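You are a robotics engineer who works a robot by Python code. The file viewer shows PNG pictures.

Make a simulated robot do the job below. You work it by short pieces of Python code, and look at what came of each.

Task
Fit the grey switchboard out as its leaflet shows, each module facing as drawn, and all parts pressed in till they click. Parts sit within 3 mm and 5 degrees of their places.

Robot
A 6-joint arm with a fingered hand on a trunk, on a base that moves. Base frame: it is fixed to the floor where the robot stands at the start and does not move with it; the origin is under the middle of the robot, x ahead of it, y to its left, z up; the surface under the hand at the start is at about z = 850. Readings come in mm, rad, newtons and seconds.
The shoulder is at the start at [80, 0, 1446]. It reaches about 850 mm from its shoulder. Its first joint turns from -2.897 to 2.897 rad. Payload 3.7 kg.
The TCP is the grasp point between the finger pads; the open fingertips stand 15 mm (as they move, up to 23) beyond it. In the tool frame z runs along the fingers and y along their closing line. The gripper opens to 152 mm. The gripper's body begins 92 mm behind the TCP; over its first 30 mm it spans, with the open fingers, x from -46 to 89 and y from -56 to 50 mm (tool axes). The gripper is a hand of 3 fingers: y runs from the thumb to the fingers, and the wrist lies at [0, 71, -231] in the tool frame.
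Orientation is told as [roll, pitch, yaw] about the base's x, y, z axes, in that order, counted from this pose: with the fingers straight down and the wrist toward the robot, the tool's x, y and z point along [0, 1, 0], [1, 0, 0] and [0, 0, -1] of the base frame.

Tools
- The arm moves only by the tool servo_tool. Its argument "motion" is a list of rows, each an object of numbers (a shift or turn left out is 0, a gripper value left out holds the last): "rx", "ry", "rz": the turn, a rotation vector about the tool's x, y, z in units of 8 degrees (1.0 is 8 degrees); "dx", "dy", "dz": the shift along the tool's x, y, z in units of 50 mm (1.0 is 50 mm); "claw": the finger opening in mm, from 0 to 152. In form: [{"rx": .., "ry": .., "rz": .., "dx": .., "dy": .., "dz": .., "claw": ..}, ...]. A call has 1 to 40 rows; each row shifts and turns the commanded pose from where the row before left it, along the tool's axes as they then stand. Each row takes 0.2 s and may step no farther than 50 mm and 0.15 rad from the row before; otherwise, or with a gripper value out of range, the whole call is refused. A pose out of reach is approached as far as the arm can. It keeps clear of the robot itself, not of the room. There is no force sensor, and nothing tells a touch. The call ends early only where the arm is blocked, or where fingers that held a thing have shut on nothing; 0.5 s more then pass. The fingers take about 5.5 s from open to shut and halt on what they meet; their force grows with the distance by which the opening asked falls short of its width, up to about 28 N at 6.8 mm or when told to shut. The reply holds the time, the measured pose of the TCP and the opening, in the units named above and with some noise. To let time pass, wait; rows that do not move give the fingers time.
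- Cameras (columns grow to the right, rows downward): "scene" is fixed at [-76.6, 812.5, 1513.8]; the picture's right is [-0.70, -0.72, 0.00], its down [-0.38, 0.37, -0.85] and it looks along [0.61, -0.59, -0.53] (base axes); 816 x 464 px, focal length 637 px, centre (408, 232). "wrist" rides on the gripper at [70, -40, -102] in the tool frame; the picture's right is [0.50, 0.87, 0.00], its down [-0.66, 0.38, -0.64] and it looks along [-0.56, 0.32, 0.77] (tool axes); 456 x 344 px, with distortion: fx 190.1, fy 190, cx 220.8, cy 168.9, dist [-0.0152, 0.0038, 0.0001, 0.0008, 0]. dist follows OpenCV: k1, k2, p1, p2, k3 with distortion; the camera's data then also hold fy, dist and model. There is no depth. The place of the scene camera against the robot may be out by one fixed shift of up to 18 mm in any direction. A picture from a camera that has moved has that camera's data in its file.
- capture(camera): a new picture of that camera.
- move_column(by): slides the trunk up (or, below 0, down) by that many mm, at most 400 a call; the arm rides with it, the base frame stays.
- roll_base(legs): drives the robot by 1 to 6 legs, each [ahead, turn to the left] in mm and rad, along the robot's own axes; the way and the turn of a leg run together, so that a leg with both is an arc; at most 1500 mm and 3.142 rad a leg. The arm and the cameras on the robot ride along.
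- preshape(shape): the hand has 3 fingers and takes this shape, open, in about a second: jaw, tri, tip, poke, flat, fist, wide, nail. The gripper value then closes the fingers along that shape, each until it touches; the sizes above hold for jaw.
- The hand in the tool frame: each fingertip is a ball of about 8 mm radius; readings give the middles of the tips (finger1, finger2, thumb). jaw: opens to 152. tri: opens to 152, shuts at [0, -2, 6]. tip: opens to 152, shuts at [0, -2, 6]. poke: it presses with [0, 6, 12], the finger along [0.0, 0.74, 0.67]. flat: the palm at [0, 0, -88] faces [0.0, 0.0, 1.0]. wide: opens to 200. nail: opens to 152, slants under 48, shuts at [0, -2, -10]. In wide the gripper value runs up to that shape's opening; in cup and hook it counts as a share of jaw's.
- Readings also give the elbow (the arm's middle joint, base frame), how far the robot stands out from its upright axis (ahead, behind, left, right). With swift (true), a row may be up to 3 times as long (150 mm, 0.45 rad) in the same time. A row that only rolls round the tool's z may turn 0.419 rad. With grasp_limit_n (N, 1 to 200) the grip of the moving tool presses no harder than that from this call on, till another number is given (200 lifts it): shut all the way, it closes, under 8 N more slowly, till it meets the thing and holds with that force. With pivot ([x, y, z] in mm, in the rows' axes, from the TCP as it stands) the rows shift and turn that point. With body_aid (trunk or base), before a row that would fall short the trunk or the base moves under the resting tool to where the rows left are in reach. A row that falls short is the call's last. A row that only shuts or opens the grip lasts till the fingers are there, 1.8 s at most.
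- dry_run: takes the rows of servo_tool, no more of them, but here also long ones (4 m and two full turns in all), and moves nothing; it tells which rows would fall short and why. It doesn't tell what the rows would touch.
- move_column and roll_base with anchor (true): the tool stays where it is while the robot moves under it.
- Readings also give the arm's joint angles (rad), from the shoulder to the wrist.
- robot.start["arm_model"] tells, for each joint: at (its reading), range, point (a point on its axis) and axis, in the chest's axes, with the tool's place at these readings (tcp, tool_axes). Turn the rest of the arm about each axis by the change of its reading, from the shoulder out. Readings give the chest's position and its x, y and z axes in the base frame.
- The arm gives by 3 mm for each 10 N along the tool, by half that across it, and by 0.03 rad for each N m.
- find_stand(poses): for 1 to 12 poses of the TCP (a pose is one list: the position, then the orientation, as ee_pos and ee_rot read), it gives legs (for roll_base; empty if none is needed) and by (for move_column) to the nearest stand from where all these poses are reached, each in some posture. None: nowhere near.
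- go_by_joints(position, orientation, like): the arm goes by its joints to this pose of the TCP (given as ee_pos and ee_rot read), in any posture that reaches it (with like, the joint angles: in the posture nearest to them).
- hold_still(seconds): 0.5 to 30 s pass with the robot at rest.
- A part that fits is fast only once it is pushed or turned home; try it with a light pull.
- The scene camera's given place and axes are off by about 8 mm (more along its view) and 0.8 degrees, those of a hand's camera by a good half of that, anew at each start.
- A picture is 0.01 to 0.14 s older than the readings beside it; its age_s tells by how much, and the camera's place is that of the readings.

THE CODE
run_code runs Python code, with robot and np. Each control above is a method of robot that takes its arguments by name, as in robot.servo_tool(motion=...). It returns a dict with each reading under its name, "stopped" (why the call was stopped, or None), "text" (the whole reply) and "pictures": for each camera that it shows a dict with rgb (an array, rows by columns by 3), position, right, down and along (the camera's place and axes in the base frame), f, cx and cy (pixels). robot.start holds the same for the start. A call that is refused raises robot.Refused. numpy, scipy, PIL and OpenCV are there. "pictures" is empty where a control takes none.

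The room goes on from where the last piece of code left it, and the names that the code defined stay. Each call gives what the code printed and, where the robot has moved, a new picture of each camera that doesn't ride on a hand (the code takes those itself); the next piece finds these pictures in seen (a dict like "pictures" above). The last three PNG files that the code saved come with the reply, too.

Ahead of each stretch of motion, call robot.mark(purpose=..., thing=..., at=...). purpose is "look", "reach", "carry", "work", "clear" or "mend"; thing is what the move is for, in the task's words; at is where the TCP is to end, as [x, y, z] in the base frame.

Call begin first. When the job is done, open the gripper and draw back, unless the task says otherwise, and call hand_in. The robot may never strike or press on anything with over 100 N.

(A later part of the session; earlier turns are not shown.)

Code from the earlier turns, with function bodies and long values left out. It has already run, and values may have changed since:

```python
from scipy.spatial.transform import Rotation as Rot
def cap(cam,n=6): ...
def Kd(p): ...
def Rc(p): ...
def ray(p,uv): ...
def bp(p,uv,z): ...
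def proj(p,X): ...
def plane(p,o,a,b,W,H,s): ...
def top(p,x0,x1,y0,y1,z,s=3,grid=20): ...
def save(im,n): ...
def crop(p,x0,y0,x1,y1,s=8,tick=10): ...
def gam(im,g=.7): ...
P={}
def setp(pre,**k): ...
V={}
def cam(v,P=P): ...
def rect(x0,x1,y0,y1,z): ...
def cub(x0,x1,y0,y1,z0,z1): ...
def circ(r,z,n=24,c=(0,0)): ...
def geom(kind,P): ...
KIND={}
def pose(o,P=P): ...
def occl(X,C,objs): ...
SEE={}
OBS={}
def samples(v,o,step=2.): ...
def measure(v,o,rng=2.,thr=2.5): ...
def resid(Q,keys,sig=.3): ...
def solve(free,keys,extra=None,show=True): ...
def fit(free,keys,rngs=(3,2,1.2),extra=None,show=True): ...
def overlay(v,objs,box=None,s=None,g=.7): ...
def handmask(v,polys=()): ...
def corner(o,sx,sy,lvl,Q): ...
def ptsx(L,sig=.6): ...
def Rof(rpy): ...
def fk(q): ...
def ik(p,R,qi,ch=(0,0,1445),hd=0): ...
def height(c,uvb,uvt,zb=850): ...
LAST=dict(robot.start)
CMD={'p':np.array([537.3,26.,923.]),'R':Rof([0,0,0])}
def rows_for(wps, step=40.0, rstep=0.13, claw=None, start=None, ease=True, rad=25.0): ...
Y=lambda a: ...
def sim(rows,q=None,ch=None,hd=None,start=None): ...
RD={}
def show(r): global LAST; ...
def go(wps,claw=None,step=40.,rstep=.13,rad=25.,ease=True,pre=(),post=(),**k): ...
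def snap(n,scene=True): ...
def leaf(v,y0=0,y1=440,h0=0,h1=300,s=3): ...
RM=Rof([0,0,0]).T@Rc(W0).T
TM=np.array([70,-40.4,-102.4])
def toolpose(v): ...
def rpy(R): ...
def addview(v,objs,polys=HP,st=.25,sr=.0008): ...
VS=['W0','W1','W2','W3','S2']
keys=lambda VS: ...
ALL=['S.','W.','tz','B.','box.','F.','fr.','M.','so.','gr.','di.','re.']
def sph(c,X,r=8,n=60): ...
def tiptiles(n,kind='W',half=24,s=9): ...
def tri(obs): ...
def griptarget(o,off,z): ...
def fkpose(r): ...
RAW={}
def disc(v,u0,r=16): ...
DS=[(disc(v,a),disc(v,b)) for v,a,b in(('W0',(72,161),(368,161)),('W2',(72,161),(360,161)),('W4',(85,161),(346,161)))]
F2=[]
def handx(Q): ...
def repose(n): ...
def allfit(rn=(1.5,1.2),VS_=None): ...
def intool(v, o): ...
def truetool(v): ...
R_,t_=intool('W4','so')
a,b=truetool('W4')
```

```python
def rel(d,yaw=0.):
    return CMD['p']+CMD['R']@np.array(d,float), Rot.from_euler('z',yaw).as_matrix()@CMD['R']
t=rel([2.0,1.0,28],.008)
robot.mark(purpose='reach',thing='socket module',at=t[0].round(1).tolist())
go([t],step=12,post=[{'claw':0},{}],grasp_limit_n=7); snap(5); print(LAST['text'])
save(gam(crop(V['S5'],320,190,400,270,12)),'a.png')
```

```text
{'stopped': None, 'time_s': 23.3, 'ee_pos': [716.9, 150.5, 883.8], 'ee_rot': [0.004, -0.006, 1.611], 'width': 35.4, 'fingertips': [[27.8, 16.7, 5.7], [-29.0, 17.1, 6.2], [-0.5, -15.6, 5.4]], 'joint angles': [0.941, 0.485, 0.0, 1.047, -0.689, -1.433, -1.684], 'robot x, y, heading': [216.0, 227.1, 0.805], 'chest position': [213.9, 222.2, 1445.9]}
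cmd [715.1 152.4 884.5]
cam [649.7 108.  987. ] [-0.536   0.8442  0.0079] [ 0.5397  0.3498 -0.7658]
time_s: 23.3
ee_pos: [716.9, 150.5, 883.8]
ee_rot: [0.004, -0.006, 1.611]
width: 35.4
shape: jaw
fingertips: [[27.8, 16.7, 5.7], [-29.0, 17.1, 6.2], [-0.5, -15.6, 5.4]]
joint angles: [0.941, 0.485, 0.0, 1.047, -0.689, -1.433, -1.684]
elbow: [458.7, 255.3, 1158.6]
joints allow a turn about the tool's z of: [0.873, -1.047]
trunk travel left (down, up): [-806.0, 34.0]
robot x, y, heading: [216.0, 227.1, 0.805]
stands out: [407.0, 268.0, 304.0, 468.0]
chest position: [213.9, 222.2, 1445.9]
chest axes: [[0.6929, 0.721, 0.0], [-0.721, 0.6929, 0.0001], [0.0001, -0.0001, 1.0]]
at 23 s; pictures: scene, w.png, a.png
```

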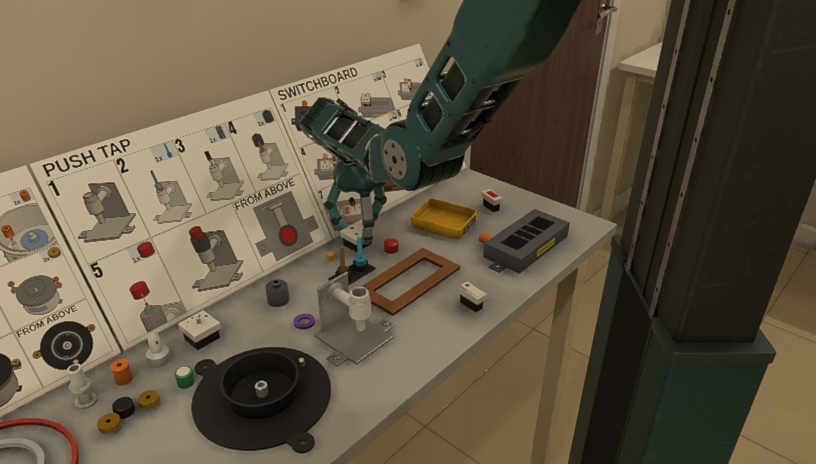

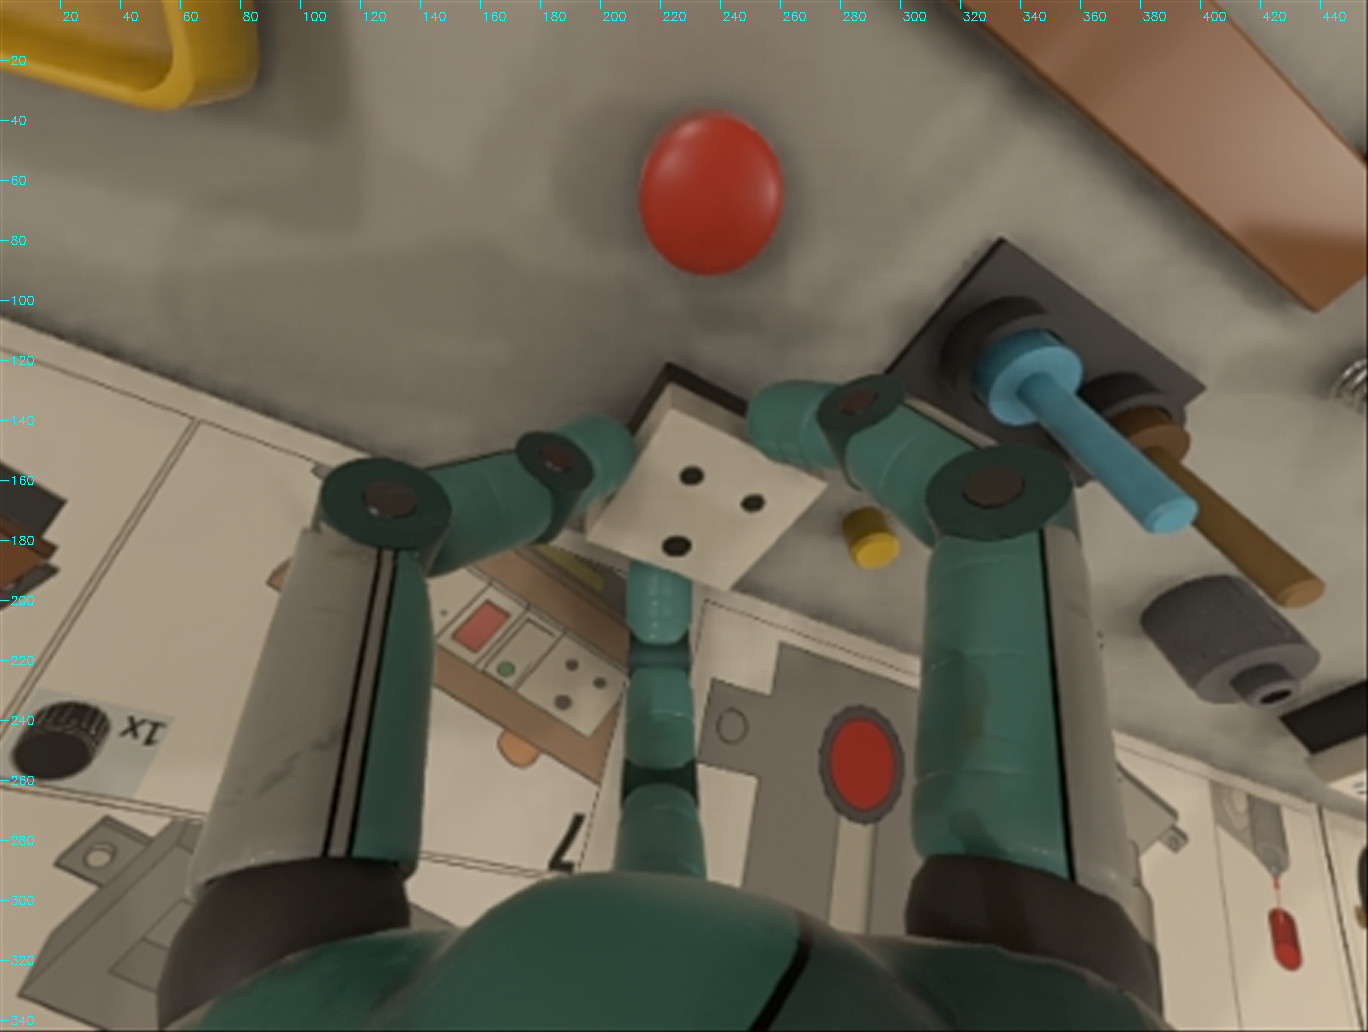

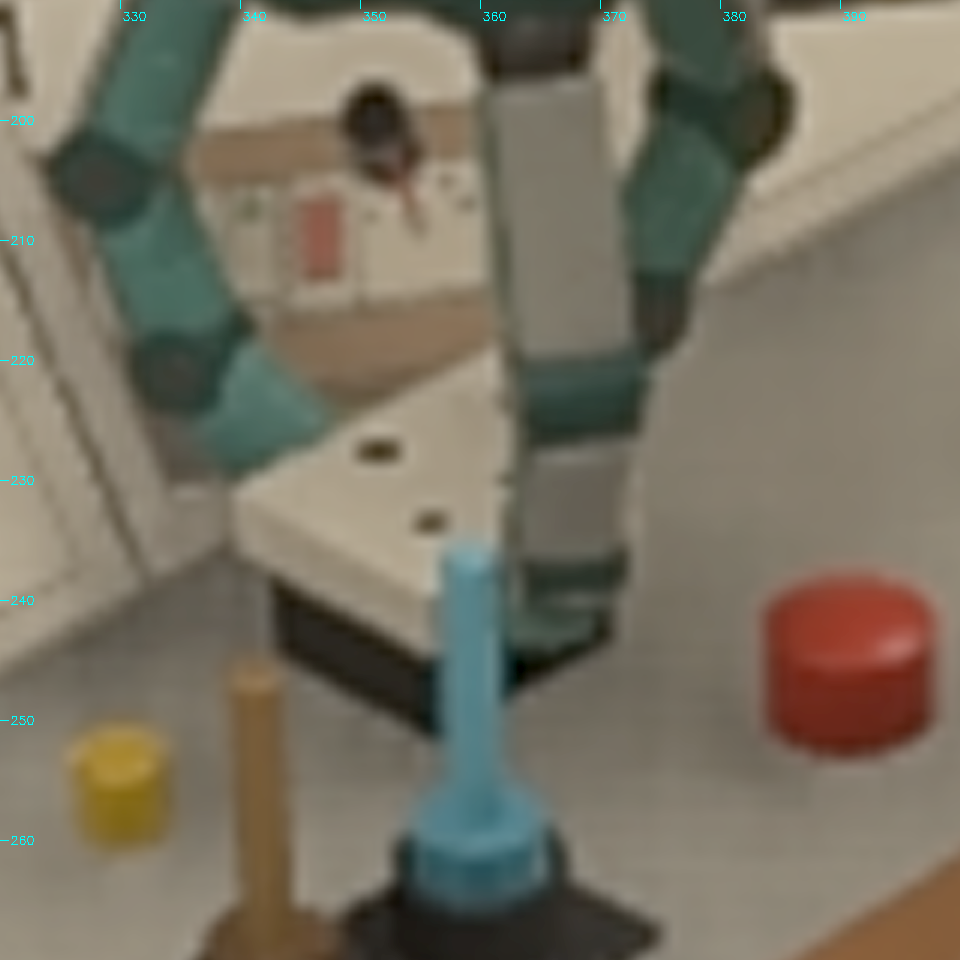

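```python
HP2=[[(100,175),(148,180),(140,344),(55,344)],[(303,178),(362,175),(388,344),(300,344)]]
def newobj(name,kind,R,t):
    KIND[name]=kind;e=Rot.from_matrix(R).as_euler('xyz');setp(name,x=t[0],y=t[1],z=t[2],r=e[0],p=e[1],w=e[2])
def locate(n,objs,polys=HP2,rn=(4,3,2,1.2)):
    v='W%s'%n;repose(n);addview(v,objs,polys,st=.6,sr=.001);fit([v+'.'],keys([v]),rn)
def report(v,o):
    R_,t_=intool(v,o);print(o,'in tool',t_.round(2),'tilt/yaw',Rot.from_matrix(Y(np.pi/2)@R_).as_euler('xyz').round(4));return R_,t_
locate(5,['fr'])
newobj('so5','m2',*pose('so'));SEE['W5'].append('so5');SEE['S5']=['so5']
solve(['so5.'],[],ptsx([('W5','so5',-1,-1,'t',(224,136)),('W5','so5',-1,1,'t',(275.5,161)),('W5','so5',1,1,'t',(244,196.5)),('W5','so5',1,-1,'t',(195.5,178)),('W5','so5',-1,-1,'b',(223,121)),('S5','so5',1,1,'t',(339.3,231))]))
fit(['so5.'],[('W5','so5')],(2,1.5,1.2));report('W5','so5')
save(overlay('W5',['so5']),'a.png')
```

```text
W5.tx=-0.64(0.47) W5.ty=-0.40(0.26) W5.tz=0.51(0.41) W5.rx=-0.0000(0.0010) W5.ry=-0.0006(0.0009) W5.rz=-0.0003(0.0009)
{('W5', 'fr'): (54, 0.41)}
so5.x=717.64(0.66) so5.y=163.83(0.59) so5.z=848.43(0.72) so5.r=0.0101(0.0151) so5.p=0.0080(0.0144) so5.w=0.0630(0.0096)
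{}
so5.x=716.77(0.19) so5.y=161.61(0.20) so5.z=850.77(0.25) so5.r=-0.0264(0.0050) so5.p=0.0049(0.0042) so5.w=0.0441(0.0040)
{('W5', 'so5'): (106, 0.09)}
so5 in tool [ 0.2  11.49 33.08] tilt/yaw [-0.032   0.0011  0.0037]
at 23 s; pictures: a.png
```

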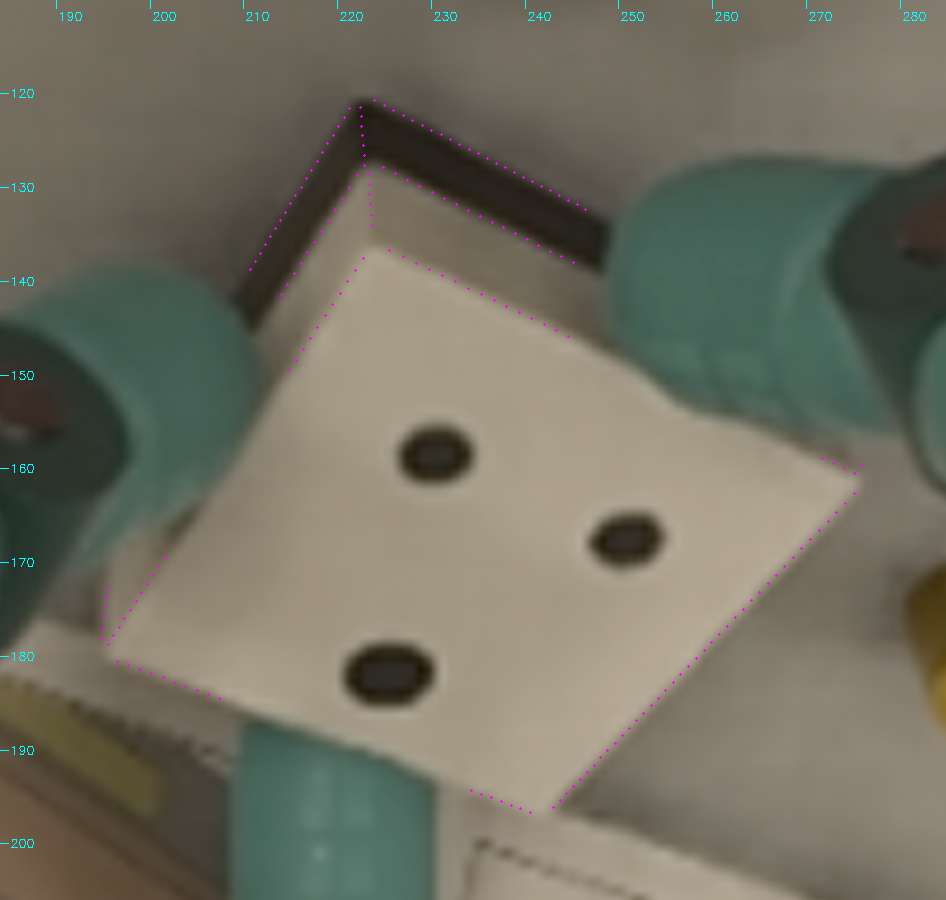

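```python
def slotpose(yc,dz,dx=0):
    R,t=pose('box');return R,t+R@np.array([dx,yc,P['B.h']+dz])
def aim(v,o,Rt,tt,base=None):
    # commanded pose that takes o, as seen in view v, to (Rt,tt)
    Ro,to=intool(v,o);p,R=truetool(v);Rn=Rt@Ro.T;pn=tt-Rn@to
    _,cp,cR=RD[int(v[1:])];return cp+cR@R.T@(pn-p),cR@R.T@Rn
t=aim('W5','so5',*slotpose(45,6));print(t[0],rpy(t[1]))
wp=[(CMD['p']+[-4,-4,62],None),(t[0]+[8,6,30],t[1]),t]
print(sim(rows_for(wp)[0])[0])
robot.mark(purpose='carry',thing='socket module',at=t[0].round(1).tolist())
go(wp,step=30); snap(6)
def held(n,o,vprev,oprev,objs=('box',),polys=HP2,rn=(3,2,1.2)):
    v='W%d'%n;Ro,to=intool(vprev,oprev);repose(n);addview(v,objs,polys,st=.8,sr=.001)
    p,R=truetool(v);newobj(o,KIND[oprev],R@Ro,p+R@to);SEE[v].append(o)
    fit([v+'.'],[(v,b) for b in objs],(4,3,2,1.2));p,R=truetool(v);newobj(o,KIND[oprev],R@Ro,p+R@to)
    fit([o+'.'],[(v,o)],rn);report(v,o);inbox(o)
def inbox(o):
    Rb,tb=pose('box');R,t=pose(o);print(o,'in box (bottom centre, z over top)',(Rb.T@(t-tb)-[0,0,P['B.h']]).round(2),Rot.from_matrix(Rb.T@R).as_euler('xyz').round(4))
held(6,'so6','W5','so5');save(overlay('W6',['so6','box'],(60,20,380,260),4.4),'w.png')
```

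```text
[487.06011701 -31.45483357 920.21324894] [-0.00463685 -0.02634132  1.64222372]
[(0, 1.17, -1.5), (0, 1.35, -1.61), (0, 1.5, -1.62), (0, 1.61, -1.61), (0, 1.7, -1.58), (0, 1.77, -1.54), (0, 1.82, -1.51), (0, 1.86, -1.46), (0, 1.84, -1.39), (0, 1.78, -1.32)]
{'stopped': None, 'time_s': 26.4, 'ee_pos': [487.8, -30.5, 917.4], 'ee_rot': [-0.005, -0.026, 1.64], 'width': 34.8, 'fingertips': [[27.8, 16.7, 5.7], [-29.0, 17.1, 6.2], [-0.5, -15.6, 5.4]], 'joint angles': [1.665, 0.093, 0.0, 1.772, -0.391, -1.314, -2.505], 'robot x, y, heading': [216.0, 227.1, 0.805], 'chest position': [213.9, 222.3, 1445.9]}
cmd [487.1 -31.5 920.2]
cam [ 422.   -77.7 1019.1] [-0.5594  0.8287  0.0203] [ 0.5357  0.3802 -0.754 ]
W6.tx=0.34(0.15) W6.ty=-0.09(0.15) W6.tz=-0.37(0.13) W6.rx=0.0002(0.0009) W6.ry=-0.0002(0.0008) W6.rz=0.0006(0.0007)
{('W6', 'box'): (348, 0.1)}
so6.x=487.19(0.27) so6.y=-18.34(0.27) so6.z=886.07(0.29) so6.r=0.0137(0.0058) so6.p=-0.0033(0.0054) so6.w=0.0700(0.0044)
{('W6', 'so6'): (108, 0.1)}
so6 in tool [ 0.34 11.84 33.06] tilt/yaw [-0.0124  0.0024  0.0009]
so6 in box (bottom centre, z over top) [-0.18 46.72  5.32] [ 0.0137 -0.0033  0.0018]
at 26 s; pictures: scene, w.png
```

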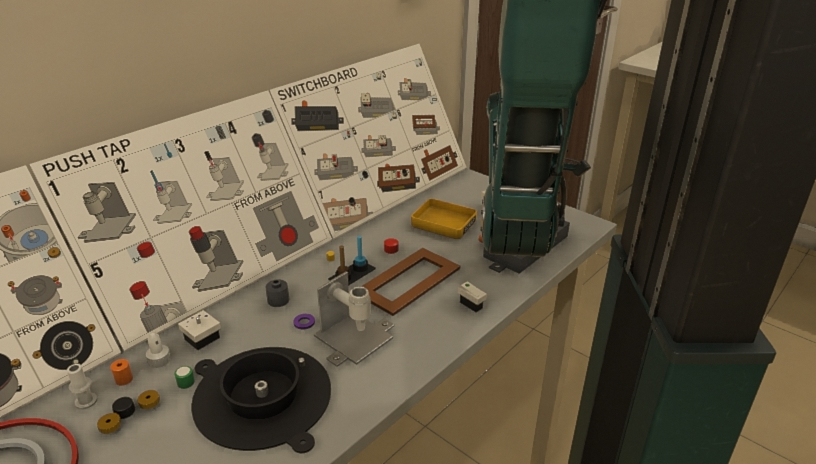

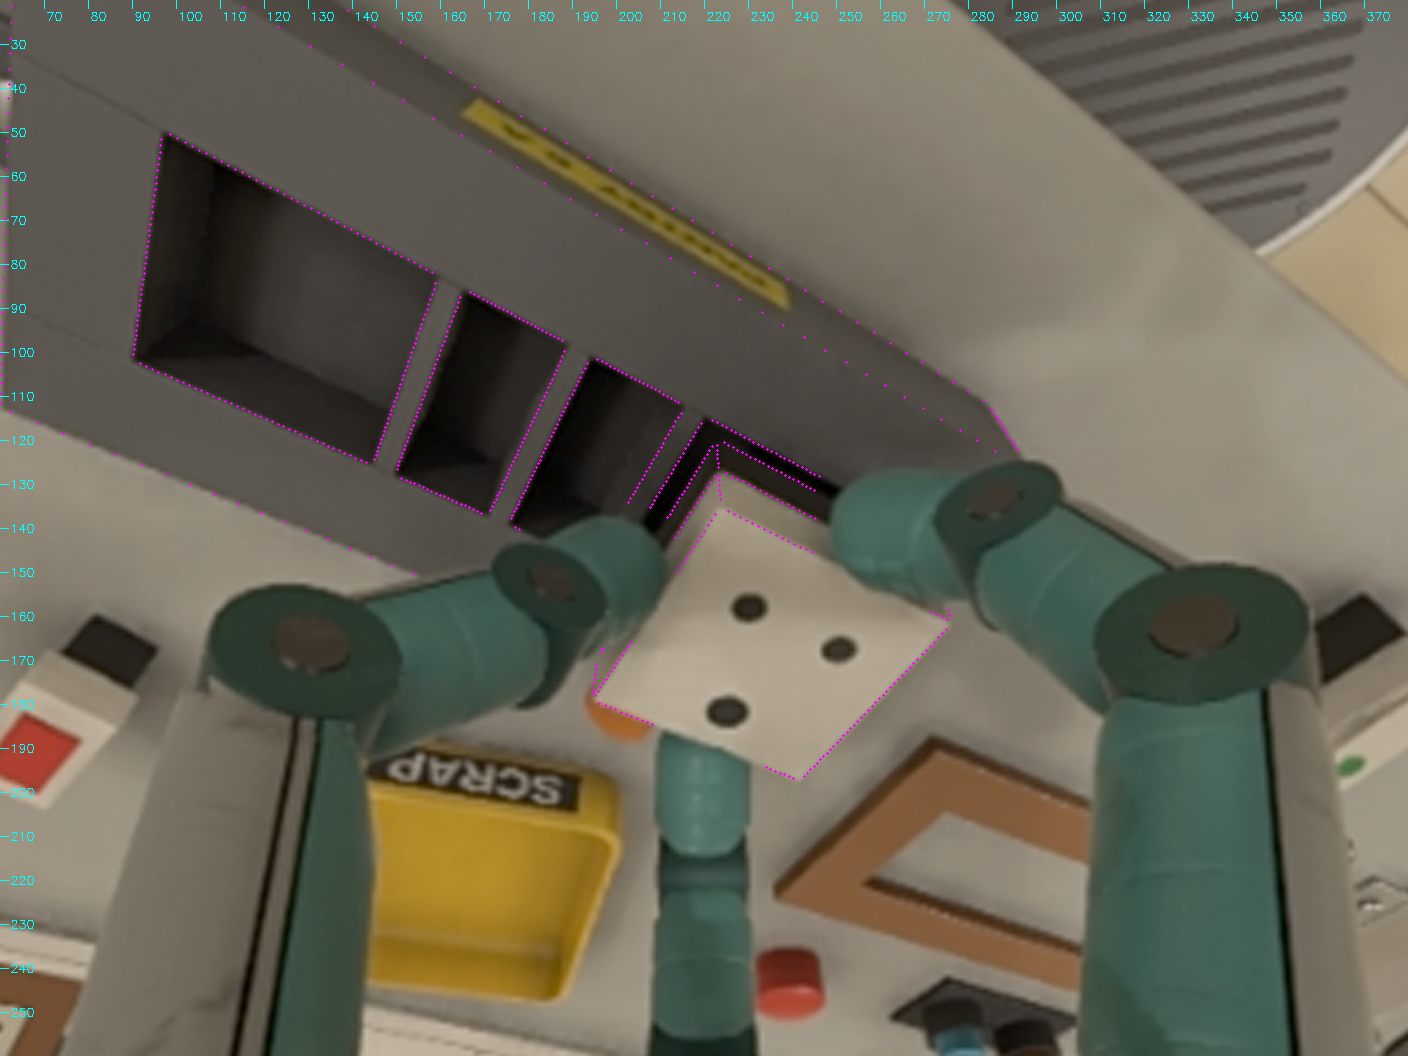

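```python
t=aim('W6','so6',*slotpose(45,0.8))
robot.mark(purpose='carry',thing='socket module',at=(t[0]-[0,0,20]).round(1).tolist())
go([t],step=4); snap(7,False);held(7,'so7','W6','so6');save(overlay('W7',['so7','box'],(150,80,300,210),8),'w.png')
```

```text
{'stopped': None, 'time_s': 27.5, 'ee_pos': [487.6, -34.6, 914.4], 'ee_rot': [0.002, -0.02, 1.639], 'width': 34.9, 'fingertips': [[27.8, 16.7, 5.7], [-29.0, 17.1, 6.2], [-0.5, -15.6, 5.4]], 'joint angles': [1.662, 0.094, 0.0, 1.754, -0.405, -1.297, -2.498], 'robot x, y, heading': [216.0, 227.1, 0.805], 'chest position': [213.8, 222.2, 1445.9]}
cmd [487.4 -32.7 915.9]
cam [ 422.2  -80.1 1016.6] [-0.5579  0.8297  0.0169] [ 0.5324  0.3734 -0.7597]
W7.tx=0.94(0.14) W7.ty=0.05(0.15) W7.tz=0.43(0.14) W7.rx=0.0003(0.0009) W7.ry=0.0005(0.0009) W7.rz=0.0002(0.0007)
{('W7', 'box'): (326, 0.1)}
so7.x=485.47(0.22) so7.y=-21.96(0.27) so7.z=883.11(0.31) so7.r=-0.0142(0.0060) so7.p=0.0179(0.0048) so7.w=0.0771(0.0051)
{('W7', 'so7'): (112, 0.18)}
so7 in tool [ 1.7  10.78 32.05] tilt/yaw [-0.0334  0.0163  0.0078]
so7 in box (bottom centre, z over top) [-2.13 43.22  2.36] [-0.0142  0.0179  0.0089]
at 27 s; pictures: scene, w.png
```

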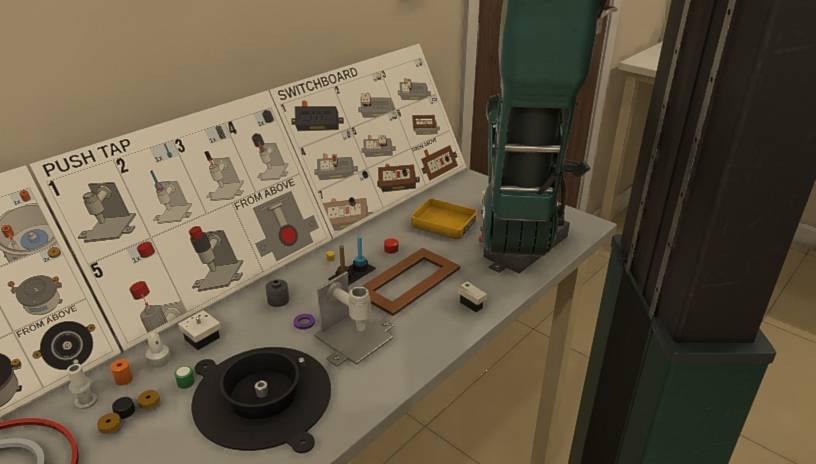

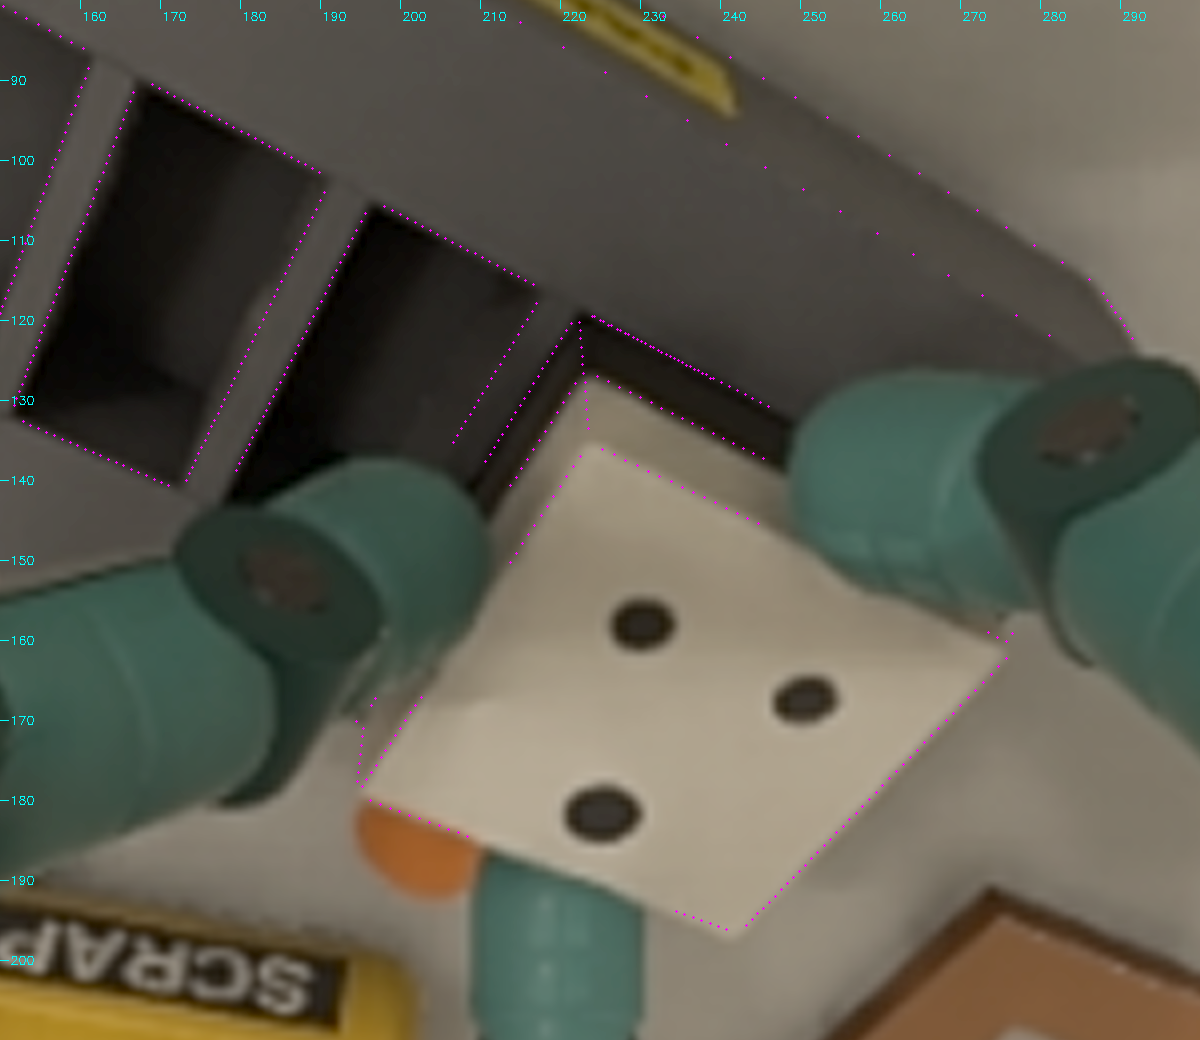

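```python
def blob(v,u0,r=7):
    im=V[v]['rgb'].astype(float).mean(2);x0,y0=int(u0[0])-r,int(u0[1])-r;w=im[y0:y0+2*r+1,x0:x0+2*r+1];lo,hi=w.min(),np.median(w);m=np.clip((hi-w)/(hi-lo)*2-.5,0,1);yy,xx=np.mgrid[:2*r+1,:2*r+1];return np.array([x0+(m*xx).sum()/m.sum(),y0+(m*yy).sum()/m.sum()]).round(2)
for v in('W5','W6','W7'): print(v,[blob(v,u) for u in((230,158),(251,167),(225,182))])
for v,o in(('W5','so5'),('W6','so6')):
    Ro,to=intool(v,o);p,R=truetool('W7');newobj('so7','m2',R@Ro,p+R@to);inbox('so7')
for v in('W6','W7'):
    p,R=truetool(v);print(p-RD[int(v[1])][1],rpy(R)-rpy(RD[int(v[1])][2]))
# joint fit of the sizes with the close views
VS+=['W5','W6'];ALL+=['so5.','so6.'];allfit((1.2,));report('W5','so5');report('W6','so6');inbox('so6')
fit(['W7.'],[('W7','box')],(1.2,))
for v,o in(('W5','so5'),('W6','so6')):
    Ro,to=intool(v,o);p,R=truetool('W7');newobj('so7','m2',R@Ro,p+R@to);inbox('so7')
save(np.hstack([gam(crop(V[v],195,105,255,155,12),.45) for v in('W6','W7')]),'a.png')
```

```text
W5 [array([230.46, 158.53]), array([250.84, 167.61]), array([225.29, 182.08])]
W6 [array([230.22, 158.03]), array([250.55, 167.56]), array([224.98, 182.03])]
W7 [array([230.27, 158.05]), array([250.59, 167.45]), array([225.02, 182.03])]
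so7 in box (bottom centre, z over top) [-0.63 43.95  1.35] [-0.0128  0.0028  0.0045]
so7 in box (bottom centre, z over top) [-0.78 44.29  1.37] [0.0067 0.0041 0.0018]
[ 1.1563937   0.46705545 -1.40253435] [-0.00102608  0.00026149 -0.00224636]
[ 0.60221807 -0.50089562 -0.91731048] [ 0.00308559 -0.00643341 -0.00058129]
S.tx=6.73(1.77) S.ty=0.62(1.70) S.tz=7.20(2.15) S.rx=0.0034(0.0011) S.ry=0.0002(0.0015) S.rz=-0.0040(0.0008) W.tx=0.85(0.14) W.ty=-2.85(0.96) W.tz=-4.87(1.12) W.rx=-0.0044(0.0008) W.ry=0.0013(0.0010) W.rz=0.0034(0.0007) tz=849.86(1.39) B.a=79.53(0.13) B.b=169.23(0.24) B.h=30.92(0.15) B.sa=38.63(0.09) B.u=22.47(0.03) B.g=4.04(0.07) box.x=490.56(0.41) box.y=-64.89(0.29) box.w=0.0688(0.0012) F.a=89.39(0.17) F.b=179.13(0.37) F.ia=46.08(0.12) F.ib=135.85(0.34) F.h=6.62(0.09) fr.x=566.10(0.37) fr.y=172.78(0.32) fr.w=0.0763(0.0012) M.fa=44.39(0.11) M.fb2=43.73(0.15) M.fb1=21.47(0.10) M.ba=36.79(0.16) M.bb2=39.17(0.21) M.bb1=16.91(0.14) M.h0=19.36(0.11) M.h1=30.78(0.10) so.x=717.01(0.47) so.y=161.45(0.36) so.w=0.0390(0.0037) gr.x=445.52(0.43) gr.y=146.16(0.31) gr.w=-0.0314(0.0031) di.x=679.89(0.71) di.y=507.30(0.85) di.w=0.0603(0.0105) re.x=631.81(0.46) re.y=-131.26(0.42) re.w=-0.2374(0.0031) W0.tx=0.01(0.35) W0.ty=-0.25(0.31) W0.tz=-0.51(0.29) W0.rx=-0.0003(0.0008) W0.ry=0.0013(0.0007) W0.rz=-0.0008(0.0006) W1.tx=-0.17(0.30) W1.ty=0.09(0.29) W1.tz=0.10(0.25) W1.rx=0.0005(0.0008) W1.ry=0.0003(0.0007) W1.rz=0.0001(0.0005) W2.tx=0.45(0.29) W2.ty=0.43(0.26) W2.tz=-0.56(0.26) W2.rx=0.0004(0.0008) W2.ry=0.0002(0.0007) W2.rz=-0.0006(0.0006) W3.tx=-0.01(0.29) W3.ty=0.23(0.26) W3.tz=-0.59(0.26) W3.rx=-0.0004(0.0008) W3.ry=-0.0000(0.0007) W3.rz=-0.0002(0.0006) W4.tx=-0.48(0.31) W4.ty=-0.47(0.30) W4.tz=1.17(0.31) W4.rx=-0.0002(0.0009) W4.ry=-0.0010(0.0009) W4.rz=0.0009(0.0008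) W5.tx=-0.58(0.49) W5.ty=-0.30(0.35) W5.tz=0.47(0.45) W5.rx=-0.0000(0.0010) W5.ry=-0.0006(0.0009) W5.rz=-0.0002(0.0010) so5.x=716.79(0.52) so5.y=161.77(0.59) so5.z=850.76(1.49) so5.r=-0.0253(0.0059) so5.p=0.0050(0.0047) so5.w=0.0445(0.0044) W6.tx=0.37(0.35) W6.ty=-0.07(0.33) W6.tz=-0.37(0.30) W6.rx=0.0001(0.0009) W6.ry=-0.0001(0.0009) W6.rz=0.0002(0.0008) so6.x=487.19(0.51) so6.y=-18.21(0.40) so6.z=886.02(1.45) so6.r=0.0149(0.0065) so6.p=-0.0035(0.0060) so6.w=0.0709(0.0048)
{('W0', 'box'): (350, 0.08), ('W0', 'fr'): (107, 0.1), ('W0', 'so'): (32, 0.2), ('W1', 'box'): (247, 0.06), ('W1', 'fr'): (161, 0.1), ('W1', 'so'): (52, 0.2), ('W1', 're'): (67, 0.19), ('W2', 'box'): (22, 0.12), ('W2', 'fr'): (210, 0.1), ('W2', 'so'): (41, 0.1), ('W2', 're'): (121, 0.1), ('W2', 'gr'): (172, 0.1), ('W3', 'box'): (22, 0.16), ('W3', 'fr'): (208, 0.09), ('W3', 'so'): (44, 0.12), ('W3', 're'): (120, 0.1), ('W3', 'gr'): (178, 0.1), ('S2', 'box'): (192, 0.11), ('S2', 'fr'): (268, 0.1), ('S2', 'so'): (51, 0.19), ('S2', 're'): (41, 0.21), ('S2', 'gr'): (61, 0.19), ('S2', 'di'): (96, 0.19), ('W4', 'so'): (149, 0.09), ('W4', 'fr'): (59, 0.12), ('W5', 'fr'): (54, 0.38), ('W5', 'so5'): (106, 0.07), ('W6', 'box'): (348, 0.06), ('W6', 'so6'): (107, 0.09)}
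so5 in tool [ 0.18 11.56 33.18] tilt/yaw [-0.0309  0.0012  0.0042]
so6 in tool [ 0.34 11.9  33.15] tilt/yaw [-0.0111  0.0024  0.0015]
so6 in box (bottom centre, z over top) [-0.15 46.8   5.24] [ 0.0149 -0.0035  0.0021]
W7.tx=0.99(0.14) W7.ty=0.10(0.15) W7.tz=0.37(0.13) W7.rx=0.0001(0.0009) W7.ry=0.0007(0.0009) W7.rz=-0.0000(0.0007)
{('W7', 'box'): (340, 0.07)}
so7 in box (bottom centre, z over top) [-0.62 44.05  1.31] [-0.0116  0.0027  0.0047]
so7 in box (bottom centre, z over top) [-0.78 44.4   1.35] [0.0081 0.0039 0.002 ]
at 27 s; pictures: a.png
```

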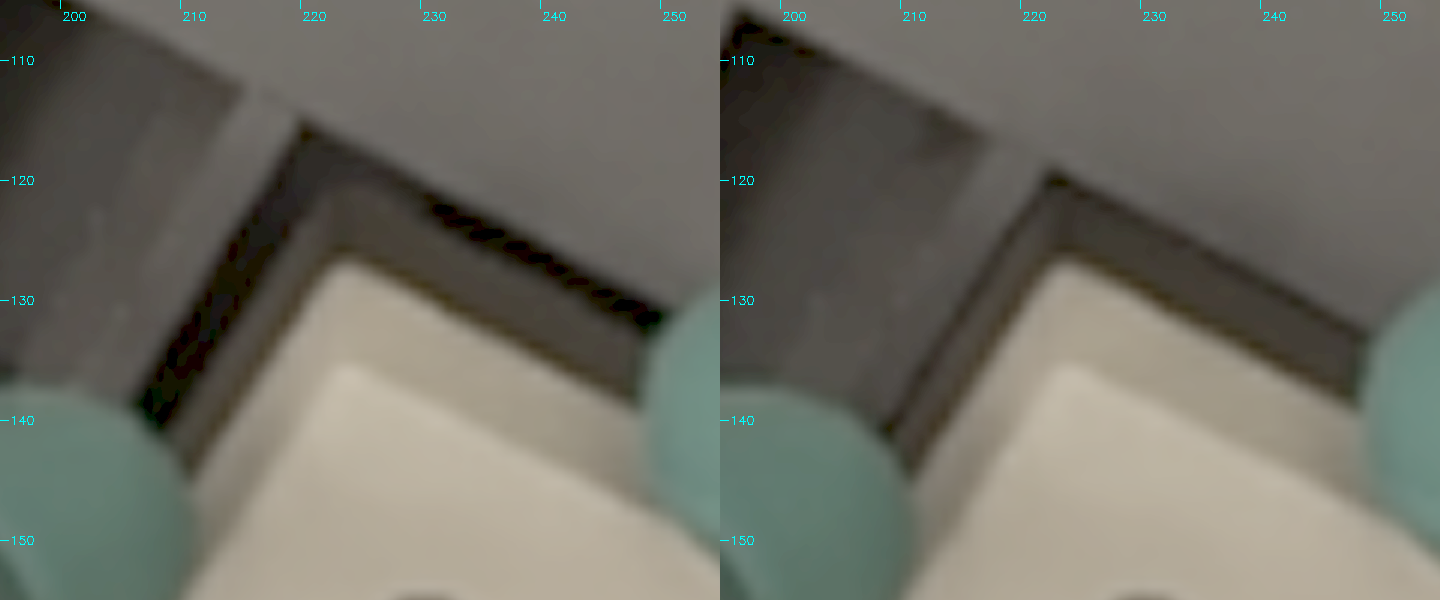

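```python
t1=aim('W7','so7',*slotpose(45.1,0.6));t2=aim('W7','so7',*slotpose(45.1,-9))
t1=(CMD['p']+pose('box')[0]@[.75,.7,-.6],None);t2=(t1[0]-[0,0,9],None)
def seq(pts,claw=None,post=(),pre=(),**k):
    rows=list(pre);st=dict(CMD)
    for w in pts:
        r,st=rows_for([w[:2]],step=w[2] if len(w)>2 else 40,start=st,ease=False,claw=w[3] if len(w)>3 else claw);rows+=r
    r=robot.servo_tool(motion=rows+list(post),**k);CMD.update(st);show(r);print('cmd',CMD['p'].round(1))
seq([t1,(t1[0]-[0,0,1.5],None),(t2[0],None,3)]); snap(8,False)
_measure=measure;SKIP={}
def measure(v,o,rng=2.,thr=2.5):
    _measure(v,o,rng,thr)
    if (v,o) in OBS and o in SKIP:
        k=~np.isin(OBS[(v,o)][0],SKIP[o]);OBS[(v,o)]=tuple(a[k] for a in OBS[(v,o)])
SKIP['so8']=list(range(12,24))
held(8,'so8','W6','so6');save(overlay('W8',['so8','box'],(150,80,300,210),8),'w.png')
print([blob('W8',u) for u in((230,158),(251,167),(225,182))]);p,R=truetool('W8');print(p-CMD['p'])
```

```text
{'stopped': None, 'time_s': 29.0, 'ee_pos': [489.0, -33.6, 906.2], 'ee_rot': [0.0, -0.02, 1.637], 'width': 35.4, 'fingertips': [[27.8, 16.7, 5.7], [-28.5, 16.8, 6.7], [-0.5, -15.6, 5.4]], 'joint angles': [1.662, 0.093, 0.0, 1.724, -0.408, -1.269, -2.484], 'robot x, y, heading': [216.0, 227.1, 0.805], 'chest position': [212.8, 222.1, 1446.1]}
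cmd [488.1 -32.  906.3]
cam [ 421.6  -79.9 1008.2] [-0.5592  0.8288  0.0163] [ 0.5326  0.3742 -0.7592]
W8.tx=0.79(0.13) W8.ty=0.26(0.14) W8.tz=0.28(0.09) W8.rx=0.0001(0.0009) W8.ry=0.0007(0.0008) W8.rz=-0.0002(0.0007)
{('W8', 'box'): (360, 0.1)}
so8.x=487.62(0.38) so8.y=-20.14(0.39) so8.z=874.20(0.38) so8.r=0.0163(0.0077) so8.p=-0.0052(0.0068) so8.w=0.0684(0.0046)
{('W8', 'so8'): (83, 0.08)}
so8 in tool [-0.13 12.32 33.12] tilt/yaw [-0.003  -0.0053 -0.0003]
so8 in box (bottom centre, z over top) [ 0.14 44.84 -6.58] [ 0.0163 -0.0052 -0.0004]
[array([230.42, 158.4 ]), array([250.75, 167.9 ]), array([225.26, 182.16])]
[ 0.28000732 -1.12398712  0.8225484 ]
at 29 s; pictures: scene, w.png
```

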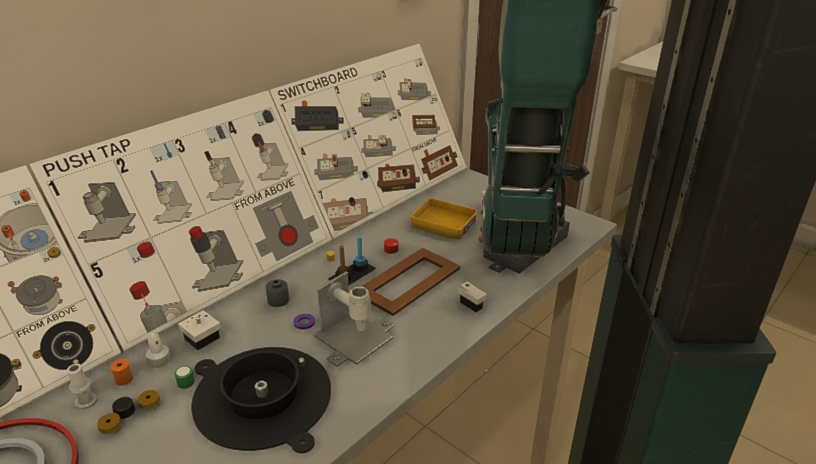

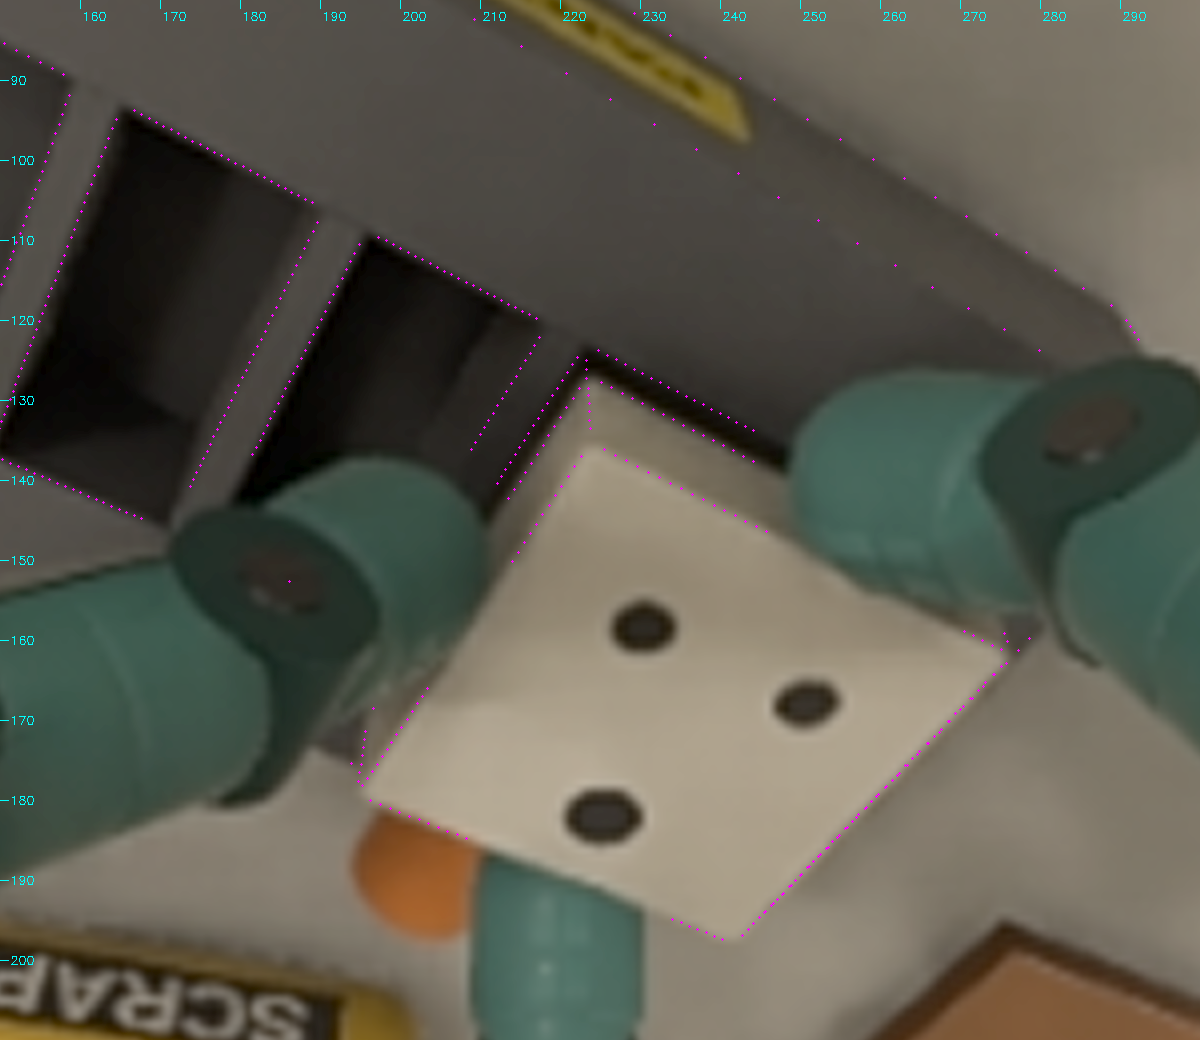

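```python
robot.mark(purpose='work',thing='socket module',at=(CMD['p']-[0,0,17]).round(1).tolist())
seq([(CMD['p']-[0,0,17],None,3)],grasp_limit_n=18); snap(9,False)
SKIP['so9']=list(range(12,24))
held(9,'so9','W8','so8');save(overlay('W9',['so9','box'],(150,80,300,210),8),'w.png')
print([blob('W9',u) for u in((230,158),(251,167),(225,182))]);p,R=truetool('W9');print(p-CMD['p'])
```

```text
{'stopped': None, 'time_s': 30.7, 'ee_pos': [489.0, -34.6, 896.1], 'ee_rot': [0.001, -0.017, 1.641], 'width': 35.2, 'fingertips': [[28.5, 16.4, 4.9], [-28.2, 16.5, 4.8], [-0.4, -13.5, 4.9]], 'joint angles': [1.66, 0.093, 0.0, 1.681, -0.417, -1.229, -2.464], 'robot x, y, heading': [216.0, 227.1, 0.805], 'chest position': [210.9, 223.8, 1445.8]}
cmd [488.1 -32.  889.3]
cam [423.2 -80.9 997.7] [-0.5593  0.8289  0.0166] [ 0.5304  0.3731 -0.7612]
W9.tx=0.76(0.12) W9.ty=0.20(0.13) W9.tz=0.17(0.08) W9.rx=0.0004(0.0008) W9.ry=0.0002(0.0007) W9.rz=-0.0007(0.0007)
{('W9', 'box'): (356, 0.09)}
so9.x=487.41(0.37) so9.y=-20.16(0.39) so9.z=865.27(0.38) so9.r=0.0165(0.0074) so9.p=-0.0005(0.0066) so9.w=0.0711(0.0043)
{('W9', 'so9'): (83, 0.09)}
so9 in tool [ 0.21 13.1  31.42] tilt/yaw [ 0.0005 -0.0016  0.0009]
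so9 in box (bottom centre, z over top) [ -0.07  44.84 -15.51] [ 0.0165 -0.0005  0.0022]
[array([231.43, 159.97]), array([251.95, 169.46]), array([226.24, 183.71])]
[ 0.49966786 -1.75565613  7.21449378]
at 31 s; pictures: scene, w.png
```

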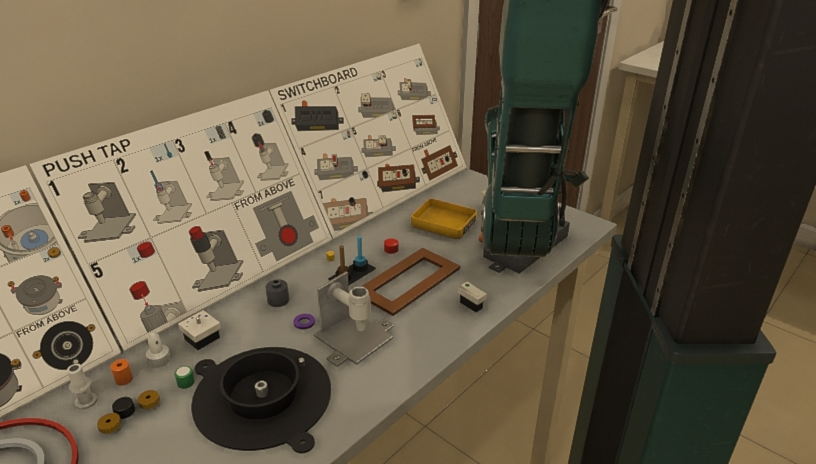

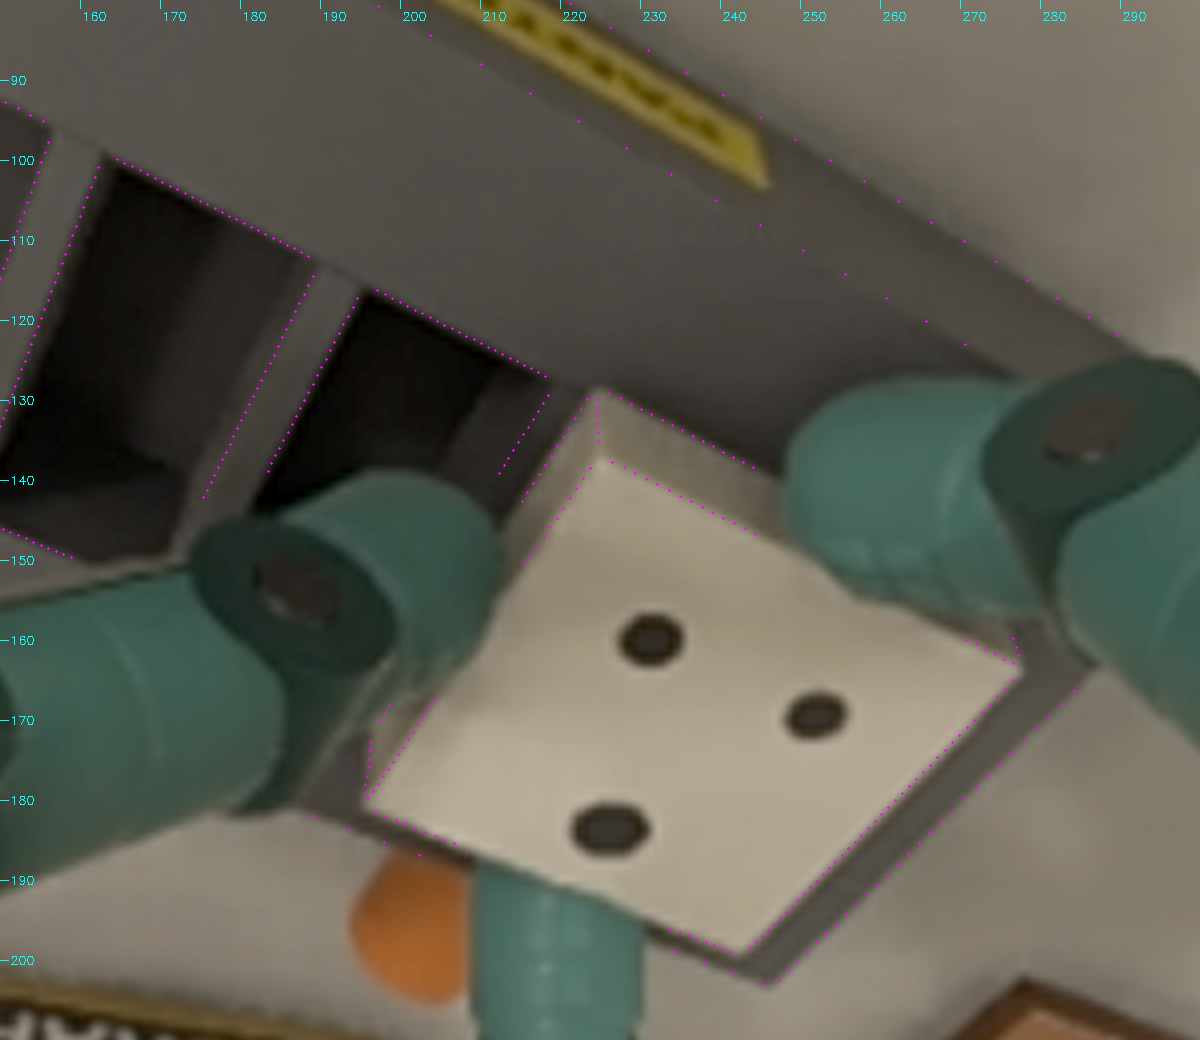

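```python
def chk(n,o,prev,objs=('box',),**k):
    snap(n,False);SKIP[o+str(n)]=list(range(12,24))
    held(n,o+str(n),'W%d'%prev,o+str(prev),objs,**k);v='W%d'%n;save(overlay(v,SEE[v],(150,80,300,210),8),'w.png');p,R=truetool(v);print('true-cmd',(p-CMD['p']).round(2),(rpy(R)-rpy(CMD['R'])).round(4))
seq([(CMD['p']-[0,0,4],None,2)],grasp_limit_n=26); chk(10,'so',9)
```

```text
{'stopped': None, 'time_s': 31.3, 'ee_pos': [489.1, -34.7, 895.8], 'ee_rot': [0.001, -0.017, 1.641], 'width': 35.6, 'fingertips': [[26.4, 15.8, 4.5], [-28.7, 15.8, 3.8], [-0.5, -14.2, 3.8]], 'joint angles': [1.66, 0.096, 0.0, 1.674, -0.417, -1.225, -2.463], 'robot x, y, heading': [216.0, 227.1, 0.805], 'chest position': [210.0, 225.4, 1445.1]}
cmd [488.1 -32.  885.3]
cam [423.3 -81.  997.4] [-0.5593  0.8288  0.0159] [ 0.5304  0.3726 -0.7615]
W10.tx=0.64(0.12) W10.ty=0.22(0.13) W10.tz=-0.18(0.08) W10.rx=0.0004(0.0008) W10.ry=0.0002(0.0007) W10.rz=-0.0006(0.0007)
{('W10', 'box'): (358, 0.09)}
so10.x=487.37(0.37) so10.y=-20.24(0.39) so10.z=865.16(0.38) so10.r=0.0111(0.0076) so10.p=0.0011(0.0067) so10.w=0.0701(0.0043)
{('W10', 'so10'): (86, 0.1)}
so10 in tool [ 0.29 13.22 31.16] tilt/yaw [-0.0044  0.0002 -0.0004]
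so10 in box (bottom centre, z over top) [ -0.12  44.76 -15.62] [0.0111 0.0011 0.0013]
true-cmd [ 0.54 -1.93 10.85] [ 0.0022 -0.0028  0.0009]
at 31 s; pictures: scene, w.png
```

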